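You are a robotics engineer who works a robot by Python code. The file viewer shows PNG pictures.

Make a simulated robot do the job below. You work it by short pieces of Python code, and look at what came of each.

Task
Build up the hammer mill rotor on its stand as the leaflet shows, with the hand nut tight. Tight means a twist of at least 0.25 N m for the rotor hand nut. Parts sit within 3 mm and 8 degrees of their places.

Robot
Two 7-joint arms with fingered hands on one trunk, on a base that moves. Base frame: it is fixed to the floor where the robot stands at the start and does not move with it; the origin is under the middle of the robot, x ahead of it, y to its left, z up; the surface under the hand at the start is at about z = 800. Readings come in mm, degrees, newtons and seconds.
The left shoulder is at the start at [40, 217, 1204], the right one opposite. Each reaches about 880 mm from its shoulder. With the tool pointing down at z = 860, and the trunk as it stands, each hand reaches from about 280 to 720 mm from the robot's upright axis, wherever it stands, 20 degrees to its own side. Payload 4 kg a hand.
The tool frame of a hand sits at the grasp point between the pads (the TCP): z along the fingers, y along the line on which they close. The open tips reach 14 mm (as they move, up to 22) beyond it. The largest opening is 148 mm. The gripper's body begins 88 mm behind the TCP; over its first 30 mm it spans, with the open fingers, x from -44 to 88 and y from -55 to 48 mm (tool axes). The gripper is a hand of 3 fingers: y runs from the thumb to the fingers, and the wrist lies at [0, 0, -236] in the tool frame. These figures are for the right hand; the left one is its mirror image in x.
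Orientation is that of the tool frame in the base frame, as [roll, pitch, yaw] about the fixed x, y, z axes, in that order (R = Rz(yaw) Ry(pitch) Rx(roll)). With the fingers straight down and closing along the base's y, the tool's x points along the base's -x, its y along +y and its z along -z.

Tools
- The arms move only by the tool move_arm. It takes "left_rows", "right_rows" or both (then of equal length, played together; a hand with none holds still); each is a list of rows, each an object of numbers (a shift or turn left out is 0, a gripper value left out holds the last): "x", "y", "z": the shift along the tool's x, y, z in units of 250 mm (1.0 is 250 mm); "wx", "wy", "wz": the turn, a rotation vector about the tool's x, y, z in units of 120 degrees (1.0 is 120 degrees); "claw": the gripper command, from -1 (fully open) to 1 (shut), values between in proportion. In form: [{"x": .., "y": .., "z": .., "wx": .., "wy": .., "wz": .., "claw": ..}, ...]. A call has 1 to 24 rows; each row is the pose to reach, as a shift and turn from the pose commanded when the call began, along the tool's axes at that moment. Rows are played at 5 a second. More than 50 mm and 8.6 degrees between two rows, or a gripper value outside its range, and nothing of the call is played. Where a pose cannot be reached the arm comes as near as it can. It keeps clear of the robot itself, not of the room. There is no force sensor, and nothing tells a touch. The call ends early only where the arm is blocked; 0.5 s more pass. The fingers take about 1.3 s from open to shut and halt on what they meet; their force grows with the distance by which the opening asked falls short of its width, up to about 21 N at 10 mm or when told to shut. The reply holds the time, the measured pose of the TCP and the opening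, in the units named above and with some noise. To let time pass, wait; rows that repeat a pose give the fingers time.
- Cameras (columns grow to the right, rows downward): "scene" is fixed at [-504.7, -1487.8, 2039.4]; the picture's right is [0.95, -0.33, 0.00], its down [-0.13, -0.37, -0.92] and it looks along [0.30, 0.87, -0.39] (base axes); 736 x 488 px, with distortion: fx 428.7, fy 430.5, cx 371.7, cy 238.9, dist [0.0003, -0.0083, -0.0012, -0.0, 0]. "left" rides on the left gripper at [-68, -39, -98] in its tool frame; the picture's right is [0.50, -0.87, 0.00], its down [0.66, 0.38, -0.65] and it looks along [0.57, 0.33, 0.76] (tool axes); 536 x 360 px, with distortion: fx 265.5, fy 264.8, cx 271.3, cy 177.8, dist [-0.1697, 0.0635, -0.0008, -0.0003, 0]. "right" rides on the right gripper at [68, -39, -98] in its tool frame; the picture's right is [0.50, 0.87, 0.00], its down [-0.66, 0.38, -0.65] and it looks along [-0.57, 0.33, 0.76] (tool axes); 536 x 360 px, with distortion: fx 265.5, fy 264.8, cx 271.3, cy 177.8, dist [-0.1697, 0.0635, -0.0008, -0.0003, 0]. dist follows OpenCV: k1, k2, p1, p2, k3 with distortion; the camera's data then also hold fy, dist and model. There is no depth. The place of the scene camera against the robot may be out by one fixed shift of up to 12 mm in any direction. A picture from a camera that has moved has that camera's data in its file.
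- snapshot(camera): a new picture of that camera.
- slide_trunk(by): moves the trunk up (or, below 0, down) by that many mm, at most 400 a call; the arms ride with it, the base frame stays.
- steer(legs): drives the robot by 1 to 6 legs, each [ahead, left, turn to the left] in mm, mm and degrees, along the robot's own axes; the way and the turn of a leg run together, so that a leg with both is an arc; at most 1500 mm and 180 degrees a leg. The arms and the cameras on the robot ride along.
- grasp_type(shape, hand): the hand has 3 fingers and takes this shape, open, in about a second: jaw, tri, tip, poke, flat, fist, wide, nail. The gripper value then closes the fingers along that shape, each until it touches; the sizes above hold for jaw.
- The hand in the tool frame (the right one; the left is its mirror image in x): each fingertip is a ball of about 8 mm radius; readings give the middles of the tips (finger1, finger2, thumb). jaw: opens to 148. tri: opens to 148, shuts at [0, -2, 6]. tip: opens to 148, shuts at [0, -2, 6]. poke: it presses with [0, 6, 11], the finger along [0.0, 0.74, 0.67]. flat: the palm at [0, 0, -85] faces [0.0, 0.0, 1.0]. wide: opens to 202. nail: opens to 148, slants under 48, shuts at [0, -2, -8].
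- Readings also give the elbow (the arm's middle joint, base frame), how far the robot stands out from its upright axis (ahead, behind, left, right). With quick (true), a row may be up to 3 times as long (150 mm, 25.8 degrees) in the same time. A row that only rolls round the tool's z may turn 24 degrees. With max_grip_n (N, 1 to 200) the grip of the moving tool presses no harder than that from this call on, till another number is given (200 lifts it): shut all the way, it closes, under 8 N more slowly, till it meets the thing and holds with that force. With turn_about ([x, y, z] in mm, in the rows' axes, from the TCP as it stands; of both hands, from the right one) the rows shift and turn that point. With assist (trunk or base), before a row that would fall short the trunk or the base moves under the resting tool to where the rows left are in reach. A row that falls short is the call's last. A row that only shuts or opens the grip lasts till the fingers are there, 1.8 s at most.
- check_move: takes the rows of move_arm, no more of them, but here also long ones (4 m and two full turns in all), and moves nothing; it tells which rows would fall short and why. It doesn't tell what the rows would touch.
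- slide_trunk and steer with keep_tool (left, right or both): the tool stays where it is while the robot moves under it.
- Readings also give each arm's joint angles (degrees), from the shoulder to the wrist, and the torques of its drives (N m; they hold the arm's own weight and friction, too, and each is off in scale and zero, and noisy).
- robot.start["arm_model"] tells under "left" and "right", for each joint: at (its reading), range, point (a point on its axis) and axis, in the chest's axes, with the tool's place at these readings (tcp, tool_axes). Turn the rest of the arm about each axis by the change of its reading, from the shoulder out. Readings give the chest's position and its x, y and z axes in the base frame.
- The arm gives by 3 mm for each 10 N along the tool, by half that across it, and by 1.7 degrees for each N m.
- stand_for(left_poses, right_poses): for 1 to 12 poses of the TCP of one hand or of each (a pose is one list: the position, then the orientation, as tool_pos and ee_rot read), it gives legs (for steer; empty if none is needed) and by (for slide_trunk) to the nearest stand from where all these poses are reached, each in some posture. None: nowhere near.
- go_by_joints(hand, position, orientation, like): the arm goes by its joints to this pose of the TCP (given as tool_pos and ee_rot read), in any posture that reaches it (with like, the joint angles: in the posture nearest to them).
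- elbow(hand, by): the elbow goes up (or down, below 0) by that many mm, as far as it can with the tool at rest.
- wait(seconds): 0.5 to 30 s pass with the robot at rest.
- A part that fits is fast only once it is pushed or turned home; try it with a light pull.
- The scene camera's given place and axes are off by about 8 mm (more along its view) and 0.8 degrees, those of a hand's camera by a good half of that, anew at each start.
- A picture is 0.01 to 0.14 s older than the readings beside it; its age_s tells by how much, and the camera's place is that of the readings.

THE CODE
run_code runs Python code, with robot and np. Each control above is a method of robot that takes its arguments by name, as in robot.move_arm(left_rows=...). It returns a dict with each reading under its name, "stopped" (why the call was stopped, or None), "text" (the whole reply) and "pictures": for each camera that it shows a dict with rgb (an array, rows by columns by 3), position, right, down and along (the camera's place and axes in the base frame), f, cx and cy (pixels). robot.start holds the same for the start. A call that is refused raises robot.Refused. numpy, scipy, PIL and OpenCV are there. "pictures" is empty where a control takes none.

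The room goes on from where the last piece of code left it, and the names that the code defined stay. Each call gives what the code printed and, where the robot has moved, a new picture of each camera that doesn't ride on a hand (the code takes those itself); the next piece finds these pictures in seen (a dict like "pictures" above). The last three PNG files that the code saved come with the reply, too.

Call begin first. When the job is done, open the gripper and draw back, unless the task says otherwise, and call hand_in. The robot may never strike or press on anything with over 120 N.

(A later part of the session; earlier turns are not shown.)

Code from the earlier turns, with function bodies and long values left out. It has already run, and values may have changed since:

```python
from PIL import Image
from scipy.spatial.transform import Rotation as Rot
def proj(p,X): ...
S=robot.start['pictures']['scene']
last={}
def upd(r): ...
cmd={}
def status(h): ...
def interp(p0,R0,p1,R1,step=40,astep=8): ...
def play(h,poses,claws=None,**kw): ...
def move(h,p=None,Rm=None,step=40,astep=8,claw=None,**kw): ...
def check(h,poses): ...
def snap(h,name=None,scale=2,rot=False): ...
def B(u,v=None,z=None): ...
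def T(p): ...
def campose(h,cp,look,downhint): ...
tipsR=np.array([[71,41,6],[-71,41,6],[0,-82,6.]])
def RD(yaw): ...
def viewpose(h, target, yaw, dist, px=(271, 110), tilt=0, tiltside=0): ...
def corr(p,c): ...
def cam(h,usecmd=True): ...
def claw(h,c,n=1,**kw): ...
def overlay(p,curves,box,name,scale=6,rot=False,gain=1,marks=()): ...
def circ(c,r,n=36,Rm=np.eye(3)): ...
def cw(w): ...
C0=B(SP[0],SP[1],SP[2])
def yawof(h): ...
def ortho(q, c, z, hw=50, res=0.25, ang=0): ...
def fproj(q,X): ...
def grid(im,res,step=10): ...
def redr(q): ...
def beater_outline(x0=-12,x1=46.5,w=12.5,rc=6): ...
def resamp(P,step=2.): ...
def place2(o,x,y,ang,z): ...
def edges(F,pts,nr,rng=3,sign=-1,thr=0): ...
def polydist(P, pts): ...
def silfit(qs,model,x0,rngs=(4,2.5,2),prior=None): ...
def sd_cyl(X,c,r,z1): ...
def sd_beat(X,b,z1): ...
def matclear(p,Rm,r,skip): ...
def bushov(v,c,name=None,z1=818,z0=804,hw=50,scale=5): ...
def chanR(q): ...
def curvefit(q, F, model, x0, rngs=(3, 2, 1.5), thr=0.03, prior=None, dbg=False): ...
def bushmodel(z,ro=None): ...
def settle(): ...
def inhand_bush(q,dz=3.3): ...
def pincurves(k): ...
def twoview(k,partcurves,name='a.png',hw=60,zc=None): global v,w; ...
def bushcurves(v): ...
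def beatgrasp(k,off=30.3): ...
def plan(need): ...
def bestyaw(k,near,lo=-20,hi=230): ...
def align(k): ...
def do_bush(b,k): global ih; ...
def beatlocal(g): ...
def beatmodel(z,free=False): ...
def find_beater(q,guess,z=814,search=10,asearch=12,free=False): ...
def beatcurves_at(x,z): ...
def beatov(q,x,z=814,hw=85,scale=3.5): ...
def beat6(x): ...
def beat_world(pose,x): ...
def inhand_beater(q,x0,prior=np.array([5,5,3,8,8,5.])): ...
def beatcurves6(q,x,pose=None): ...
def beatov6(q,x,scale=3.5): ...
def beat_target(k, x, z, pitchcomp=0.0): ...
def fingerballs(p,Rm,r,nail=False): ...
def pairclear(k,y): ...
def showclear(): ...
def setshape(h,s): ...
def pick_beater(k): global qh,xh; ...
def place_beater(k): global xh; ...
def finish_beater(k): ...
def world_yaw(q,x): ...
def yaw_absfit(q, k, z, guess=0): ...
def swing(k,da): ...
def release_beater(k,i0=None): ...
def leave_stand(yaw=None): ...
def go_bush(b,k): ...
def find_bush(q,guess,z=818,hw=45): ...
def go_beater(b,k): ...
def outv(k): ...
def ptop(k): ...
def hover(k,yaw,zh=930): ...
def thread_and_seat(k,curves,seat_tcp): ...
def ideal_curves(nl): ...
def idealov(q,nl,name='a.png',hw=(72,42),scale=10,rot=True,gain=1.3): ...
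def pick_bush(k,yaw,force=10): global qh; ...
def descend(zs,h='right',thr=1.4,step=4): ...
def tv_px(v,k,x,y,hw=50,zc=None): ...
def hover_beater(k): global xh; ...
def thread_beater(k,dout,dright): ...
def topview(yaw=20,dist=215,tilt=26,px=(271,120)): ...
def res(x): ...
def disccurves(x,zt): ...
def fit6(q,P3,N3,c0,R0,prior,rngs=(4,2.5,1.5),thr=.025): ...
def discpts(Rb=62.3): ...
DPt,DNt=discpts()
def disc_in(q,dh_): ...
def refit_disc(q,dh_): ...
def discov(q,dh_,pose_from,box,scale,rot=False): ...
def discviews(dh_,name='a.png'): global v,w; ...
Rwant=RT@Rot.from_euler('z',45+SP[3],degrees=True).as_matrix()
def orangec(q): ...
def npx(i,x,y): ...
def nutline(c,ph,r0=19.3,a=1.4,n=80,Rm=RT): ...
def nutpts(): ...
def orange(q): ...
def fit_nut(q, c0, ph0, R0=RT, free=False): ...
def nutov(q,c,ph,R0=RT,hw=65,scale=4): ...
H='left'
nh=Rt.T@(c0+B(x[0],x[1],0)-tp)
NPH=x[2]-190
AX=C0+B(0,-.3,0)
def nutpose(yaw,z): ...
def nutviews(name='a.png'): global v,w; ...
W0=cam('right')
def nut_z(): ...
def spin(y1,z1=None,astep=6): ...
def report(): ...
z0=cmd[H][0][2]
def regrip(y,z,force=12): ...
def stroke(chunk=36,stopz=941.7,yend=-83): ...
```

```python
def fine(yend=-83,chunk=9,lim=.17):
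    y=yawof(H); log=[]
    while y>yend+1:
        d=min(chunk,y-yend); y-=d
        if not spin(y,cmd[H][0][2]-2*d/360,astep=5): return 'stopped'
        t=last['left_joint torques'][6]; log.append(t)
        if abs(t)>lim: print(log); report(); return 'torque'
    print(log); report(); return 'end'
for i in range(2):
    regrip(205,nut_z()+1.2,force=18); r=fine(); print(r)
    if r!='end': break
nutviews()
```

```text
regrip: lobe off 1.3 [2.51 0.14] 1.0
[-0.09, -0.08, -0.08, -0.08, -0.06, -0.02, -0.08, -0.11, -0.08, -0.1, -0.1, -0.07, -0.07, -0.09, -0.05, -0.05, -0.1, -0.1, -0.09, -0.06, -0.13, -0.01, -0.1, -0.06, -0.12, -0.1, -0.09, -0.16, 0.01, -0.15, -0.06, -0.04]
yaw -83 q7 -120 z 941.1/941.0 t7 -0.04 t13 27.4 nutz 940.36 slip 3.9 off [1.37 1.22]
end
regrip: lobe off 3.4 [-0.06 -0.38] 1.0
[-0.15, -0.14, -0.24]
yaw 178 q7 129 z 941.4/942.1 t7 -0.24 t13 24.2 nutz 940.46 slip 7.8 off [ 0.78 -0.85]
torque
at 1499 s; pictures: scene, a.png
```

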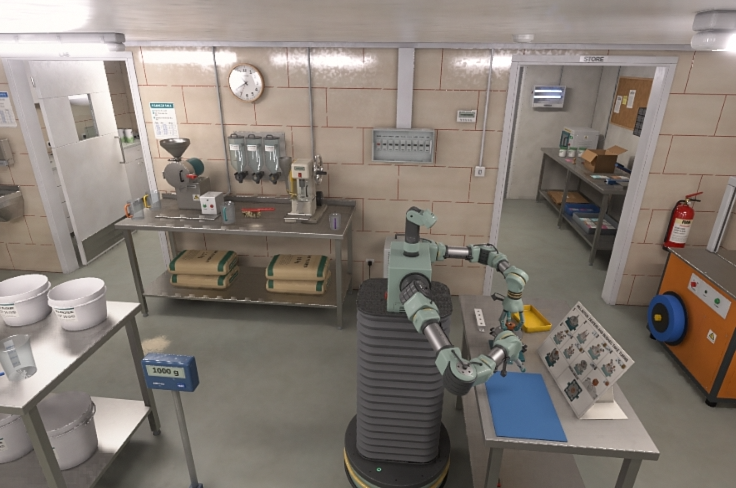

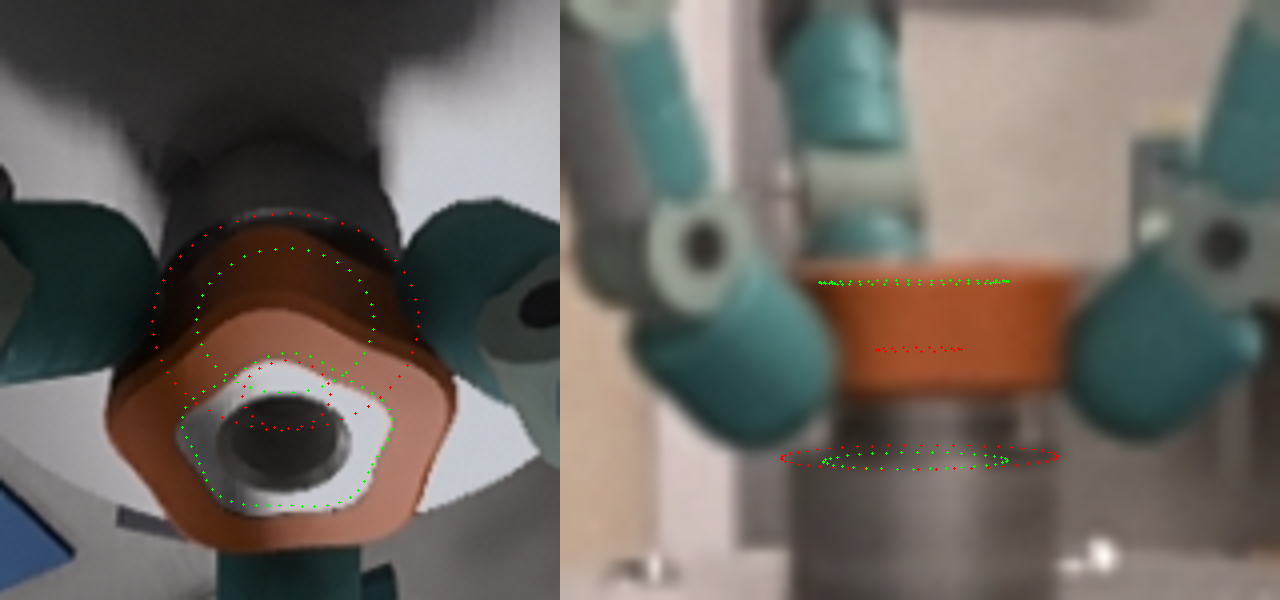

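```python
claw(H,1,max_grip_n=200); settle()
def rotor_yaw():
    q=cam(H); (cd,Rd),x,n=fit6(q,DPt,DNt,np.r_[AX[:2],903.5],Rwant,np.array([3,3,2,1,1,4.])); return x[5],n
for i in range(12):
    if not spin(yawof(H)-4): break
    settle(); t=report(); print('   rotor',rotor_yaw())
    if abs(t)>.52: break
nutviews()
```

```text
yaw 174 q7 125 z 941.4/942.4 t7 -0.08 t13 24.9 nutz 940.37 slip 4.1 off [-0.02 -1.15]
   rotor (np.float64(-1.2028989518032132), 136)
yaw 170 q7 122 z 941.4/942.0 t7 -0.08 t13 26.5 nutz 940.55 slip 5.2 off [ 0.01 -1.07]
   rotor (np.float64(-0.6549103801321242), 126)
yaw 166 q7 118 z 941.4/942.7 t7 -0.15 t13 26.9 nutz 940.62 slip 6.2 off [ 0.08 -1.09]
   rotor (np.float64(-1.0824628593867893), 135)
yaw 162 q7 114 z 941.4/942.5 t7 -0.19 t13 26.3 nutz 940.66 slip 7.4 off [ 0.14 -1.18]
   rotor (np.float64(-1.5027082336778472), 133)
yaw 158 q7 111 z 941.4/942.8 t7 -0.22 t13 26.0 nutz 940.40 slip 7.6 off [-0.09 -1.43]
   rotor (np.float64(-1.4786545412212466), 137)
yaw 154 q7 107 z 941.4/943.3 t7 -0.26 t13 25.9 nutz 940.31 slip 8.0 off [-0.34 -1.65]
   rotor (np.float64(-1.124485116016746), 143)
yaw 150 q7 104 z 941.4/943.0 t7 -0.30 t13 25.2 nutz 940.38 slip 8.7 off [-0.37 -1.69]
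   rotor (np.float64(-1.495262830391389), 143)
yaw 146 q7 100 z 941.4/943.2 t7 -0.34 t13 25.1 nutz 940.35 slip 9.2 off [-0.44 -1.73]
   rotor (np.float64(-1.767269816348111), 132)
yaw 142 q7 96 z 941.4/943.1 t7 -0.41 t13 24.6 nutz 940.33 slip 9.6 off [-0.55 -1.73]
   rotor (np.float64(-1.791035099333357), 141)
yaw 138 q7 93 z 941.4/943.1 t7 -0.42 t13 24.7 nutz 940.25 slip 9.9 off [-0.68 -1.72]
   rotor (np.float64(-1.9988853807539624), 136)
yaw 134 q7 89 z 941.4/942.9 t7 -0.45 t13 25.0 nutz 940.25 slip 10.4 off [-0.88 -1.65]
   rotor (np.float64(-1.9494865601993963), 139)
yaw 130 q7 86 z 941.4/942.8 t7 -0.54 t13 24.9 nutz 940.27 slip 11.1 off [-0.86 -1.46]
   rotor (np.float64(-1.9397515439958102), 136)
at 1516 s; pictures: scene, a.png
```

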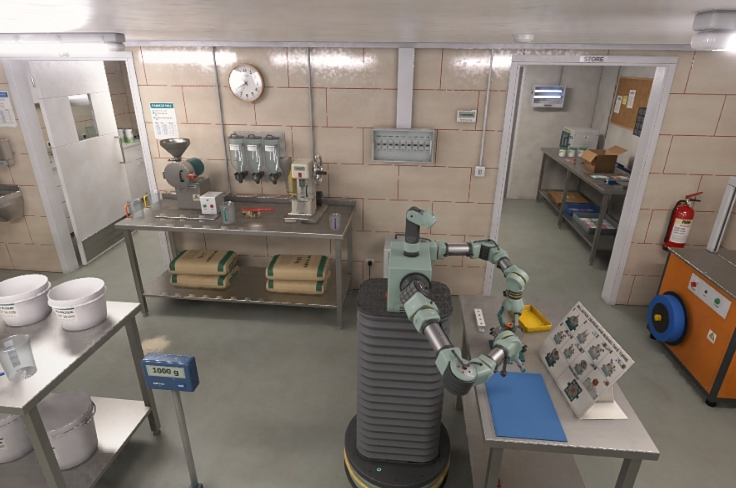

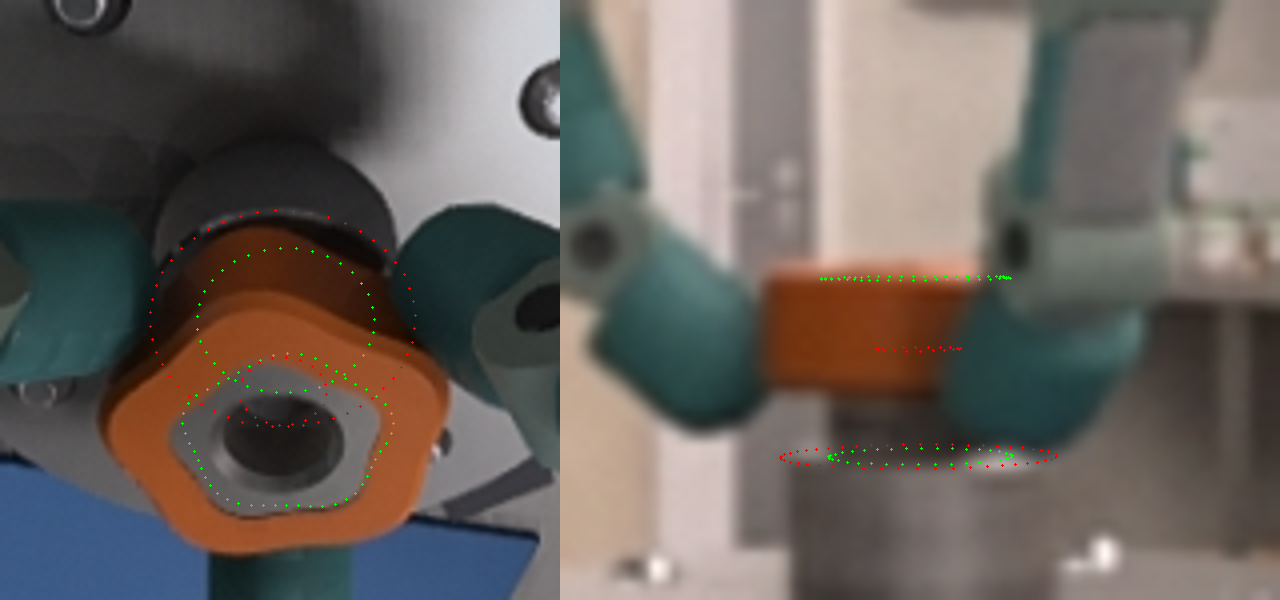

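```python
def windup():
    q=cam(H,False); return Rot.from_matrix(q['tool'][1]@cmd[H][1].T).as_rotvec(degrees=True)[2]
tl=[]
for i in range(4): settle(); tl.append(last['left_joint torques'][6])
print('loaded',tl,windup())
q=cam(H); tp,Rt=q['tool']; x0,_=fit_nut(q,np.r_[AX[:2],tp[2]+4.9],yawof(H)+NPH+11)
claw(H,cw(46)); claw(H,cw(62)); tl=[]
for i in range(4): settle(); tl.append(last['left_joint torques'][6])
print('free',tl,windup())
q=cam(H); x1,_=fit_nut(q,np.r_[AX[:2],tp[2]+4.9],yawof(H)+NPH+11); print('nut heading held/free',x0[2],x1[2])
move(H,cmd[H][0]+[0,0,25],step=6); move(H,np.r_[cmd[H][0][:2],1010]); claw(H,-1); settle()
w=cam('right'); c=np.round(proj(w,C0+[0,0,45])).astype(int)
full=dict(FR=4,BL=4,FL=4,BR=4)
overlay(w,ideal_curves(full)[:1]+[circ(np.r_[C0[:2],904],62.3,80),circ(C0,61.5,80),circ(np.r_[C0[:2],924],18,30)],(c[0]-80,c[1]-55,c[0]+80,c[1]+55),'b.png',9,True,1.1)
p,Rm=viewpose(H,np.r_[C0[:2],890],165,215,px=(271,120),tilt=26); zmin=(p+tipsR@Rm.T)[:,2].min(); p[2]+=max(0,975-zmin); print(check(H,[(p,Rm)])[:80])
move(H,p,Rm); settle(); q=cam(H)
c=np.round(proj(q,C0+[0,0,30])).astype(int)
overlay(q,ideal_curves(full)[:1]+[np.r_[C0[:2],904]+DPt@Rwant.T],(c[0]-125,max(0,c[1]-118),c[0]+125,c[1]+118),'a.png',4.5,False,1.15);
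```

```text
loaded [-0.49, -0.52, -0.49, -0.5] 0.8580061216968862
free [-0.01, 0.0, 0.03, 0.0] 0.07940617955476338
nut heading held/free 37.78350737884094 38.237563386098095
every row is in reach
left fingertips at the last pose, as now bent (base frame)
at 1530 s; pictures: scene, b.png, a.png
```

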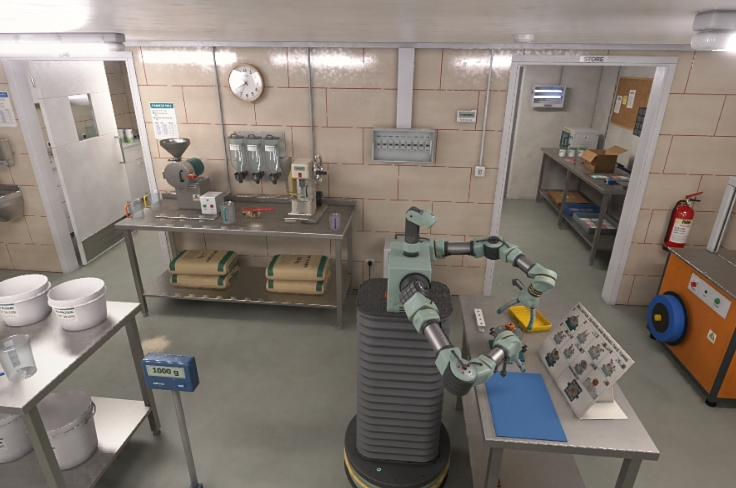

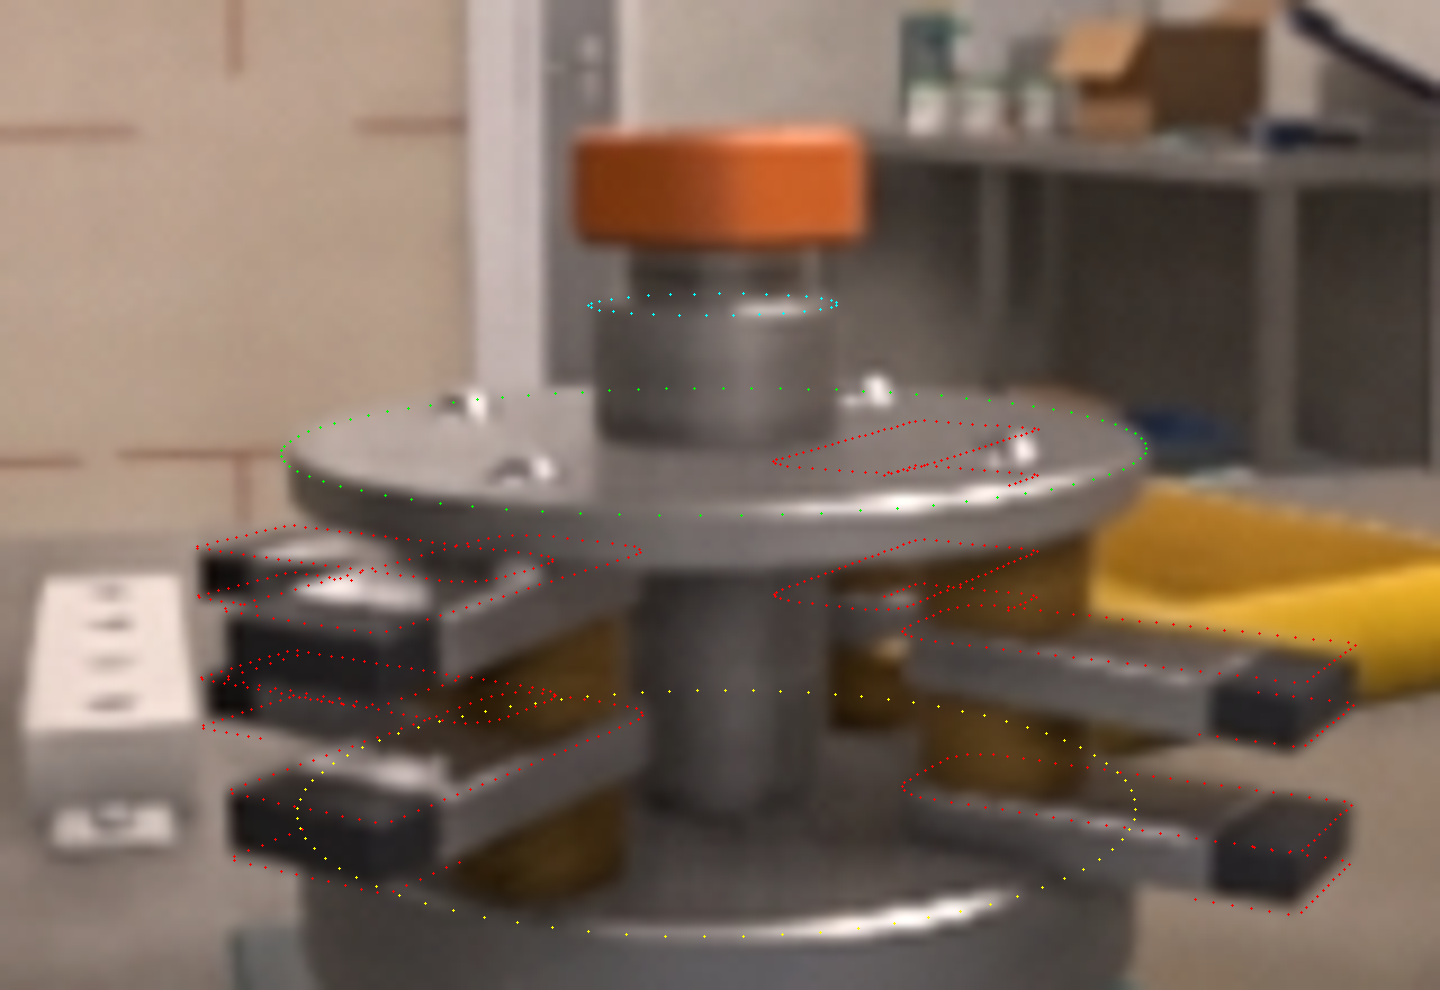

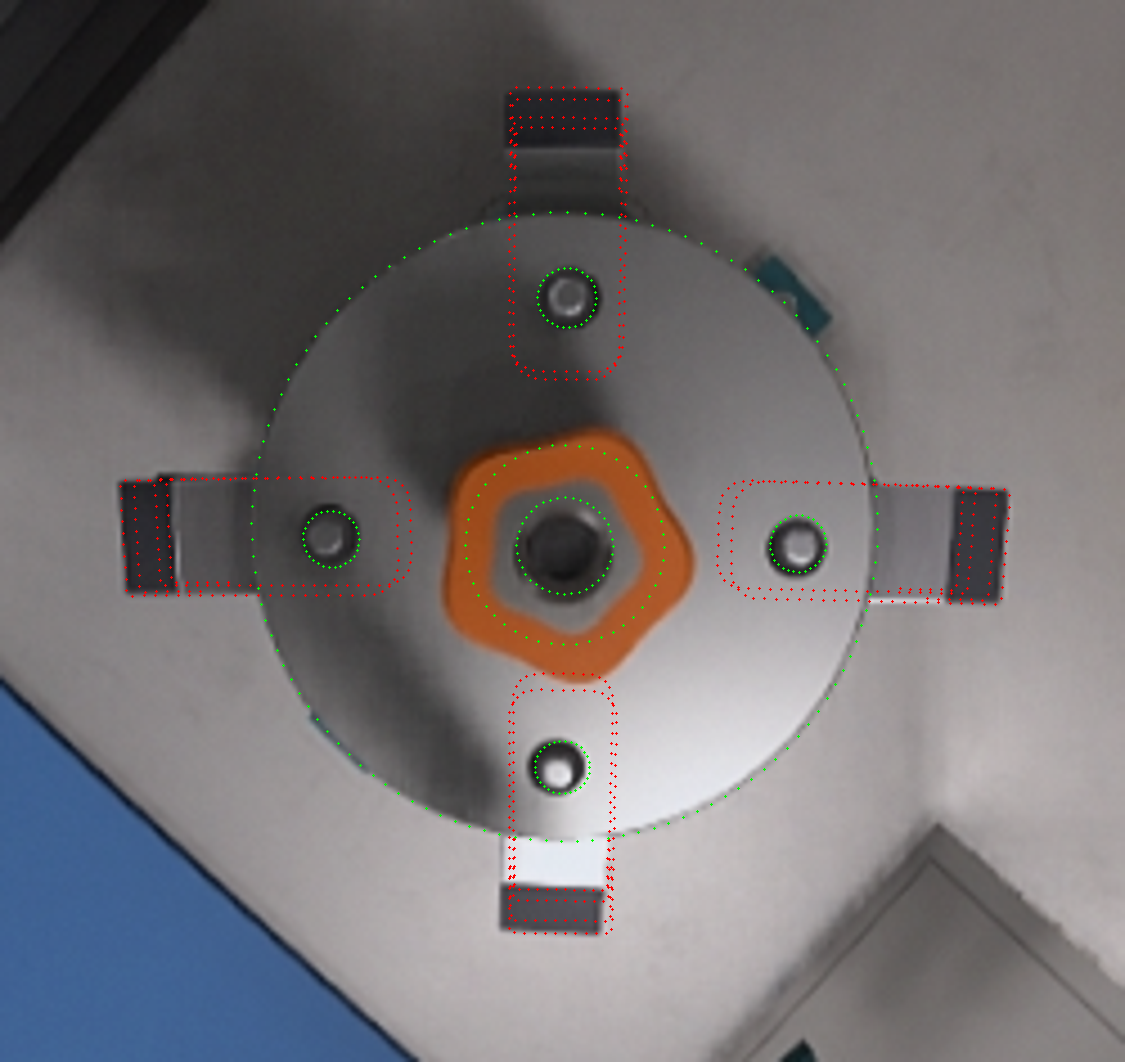

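```python
move('left',B(570,330,1030),RD(150))
oL=campose('left',B(545,450,935),B(631,140,905),[0,0,1]); print(T(oL[0]+tipsR@oL[1].T),check('left',interp(*cmd['left'],*oL,200,30))[:60])
move('left',*oL); settle(); W=cam('left'); c=np.round(proj(W,C0+[0,0,45])).astype(int)
overlay(W,ideal_curves(full)[:1]+[circ(np.r_[C0[:2],904],62.3,80),circ(C0,61.5,80)],(c[0]-85,c[1]-55,c[0]+85,c[1]+55),'a.png',8.5,True,1.3)
move('left',cmd['left'][0]+B(-20,30,90)); move('left',B(470,440,1090),RD(140))
move('right',cmd['right'][0]+B(-20,-30,80)); move('right',B(480,-190,1090),RD(60))
upd(robot.wait(seconds=3)); status('left'); status('right')
s=robot.snapshot(camera='scene')['pictures']['scene']
Image.fromarray(np.hstack([np.array(Image.fromarray(x['rgb']).crop((450,280,670,470)).resize((770,665),Image.BICUBIC)) for x in(S,s)])).save('b.png')
```

```text
[[595.39 269.19 971.13]
 [503.29 335.66 885.9 ]
 [640.14 373.64 885.94]] every row is in reach
left fingertips at the last pose, as n
left pos [ 611.   208.4 1090.5] rot [179.9  -0.1 -64.5] open 147.3 stopped None t 1544.0 q [ 100.7   71.8  -76.3  130.9 -120.8  133.5   61.9]
right pos [ 355.7 -373.5 1091.9] rot [ 179.9   -0.1 -144.4] open 147.7 stopped None t 1544.0 q [  96.6   66.3  -70.6  132.5 -121.1  135.6   49.6]
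at 1544 s; pictures: scene, a.png, b.png
```

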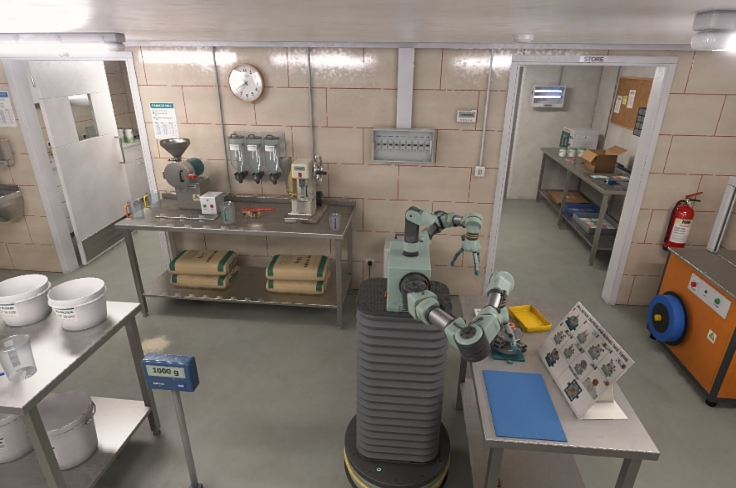

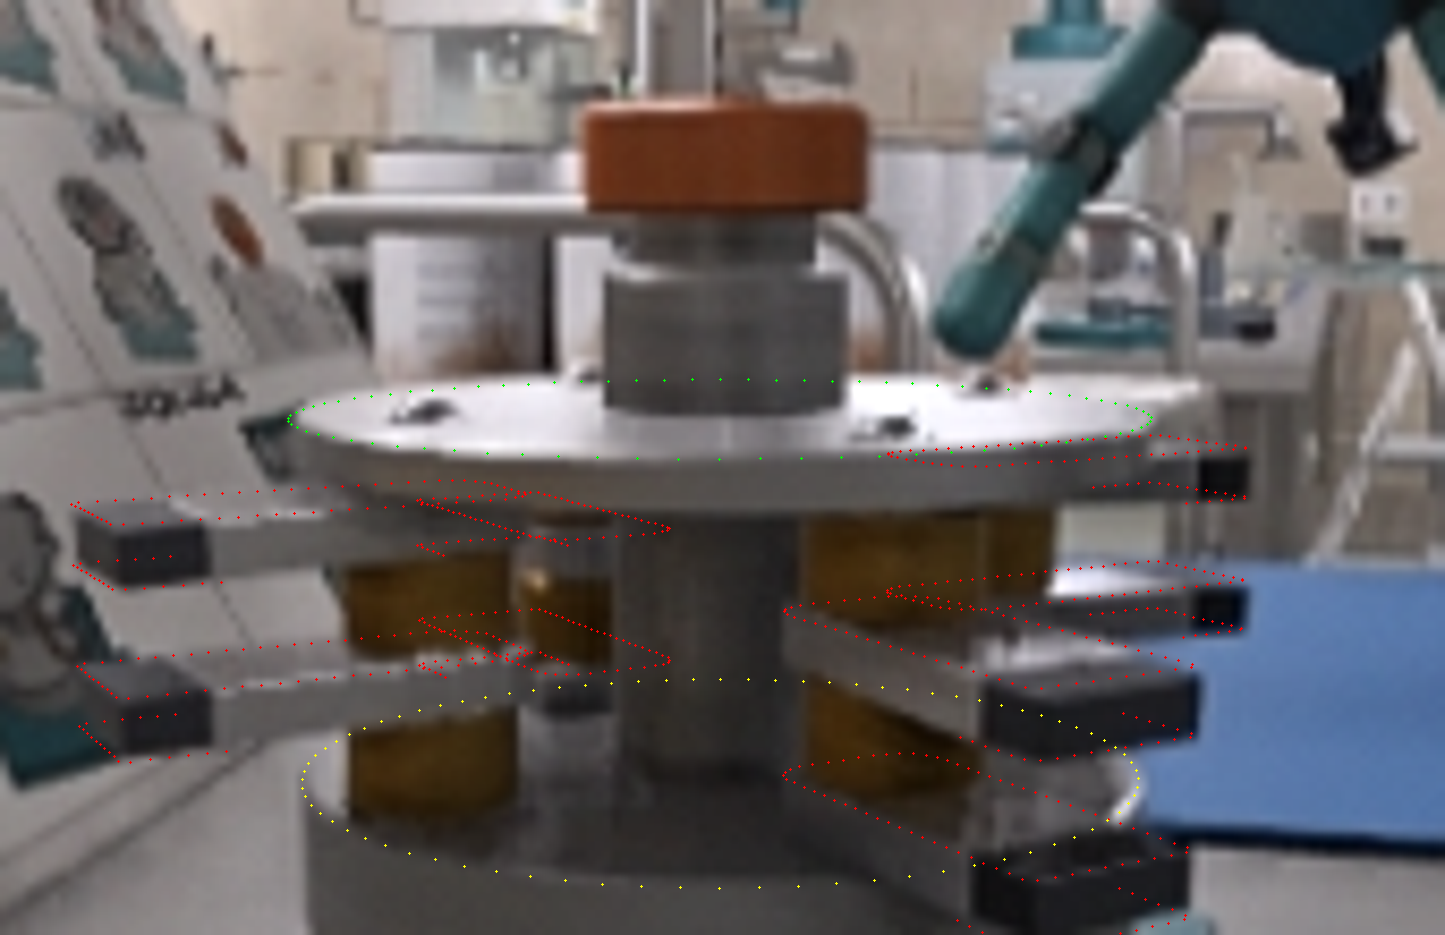

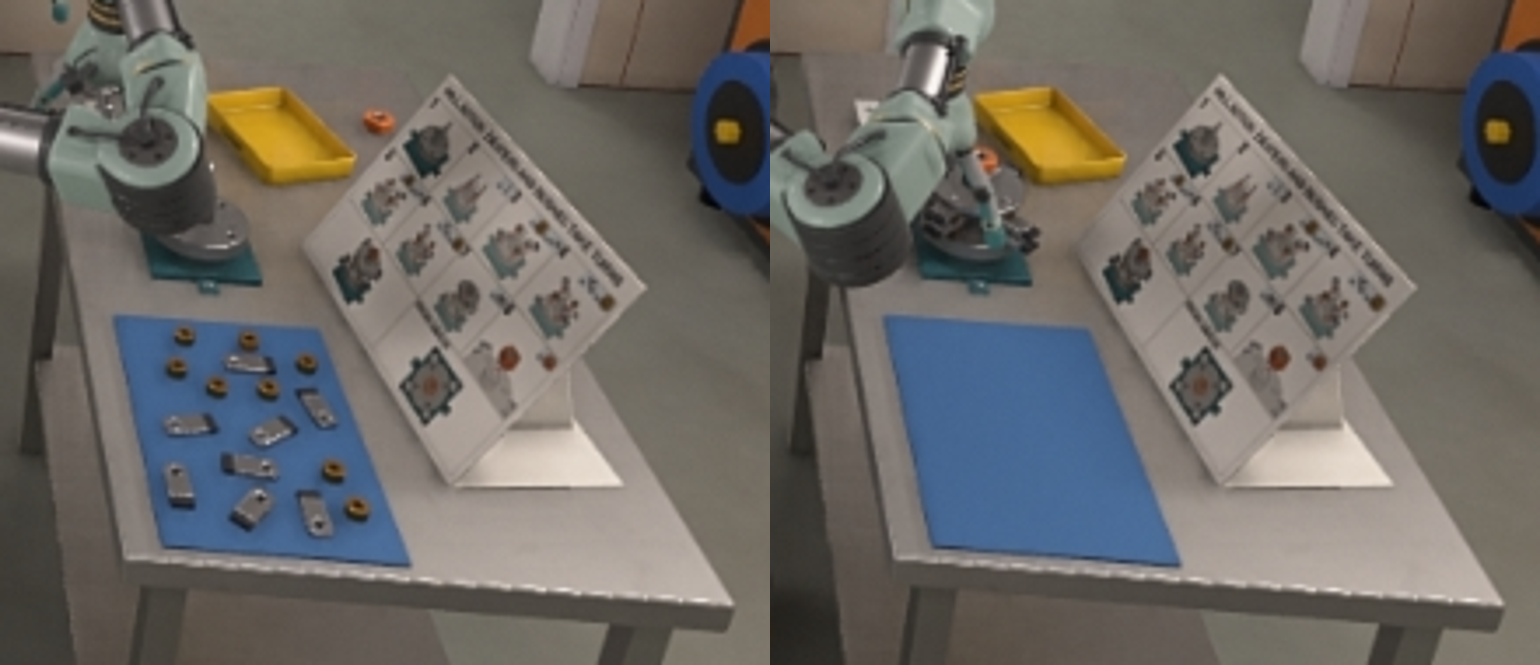

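Request:
hand_in()

```text
Handed in.
```

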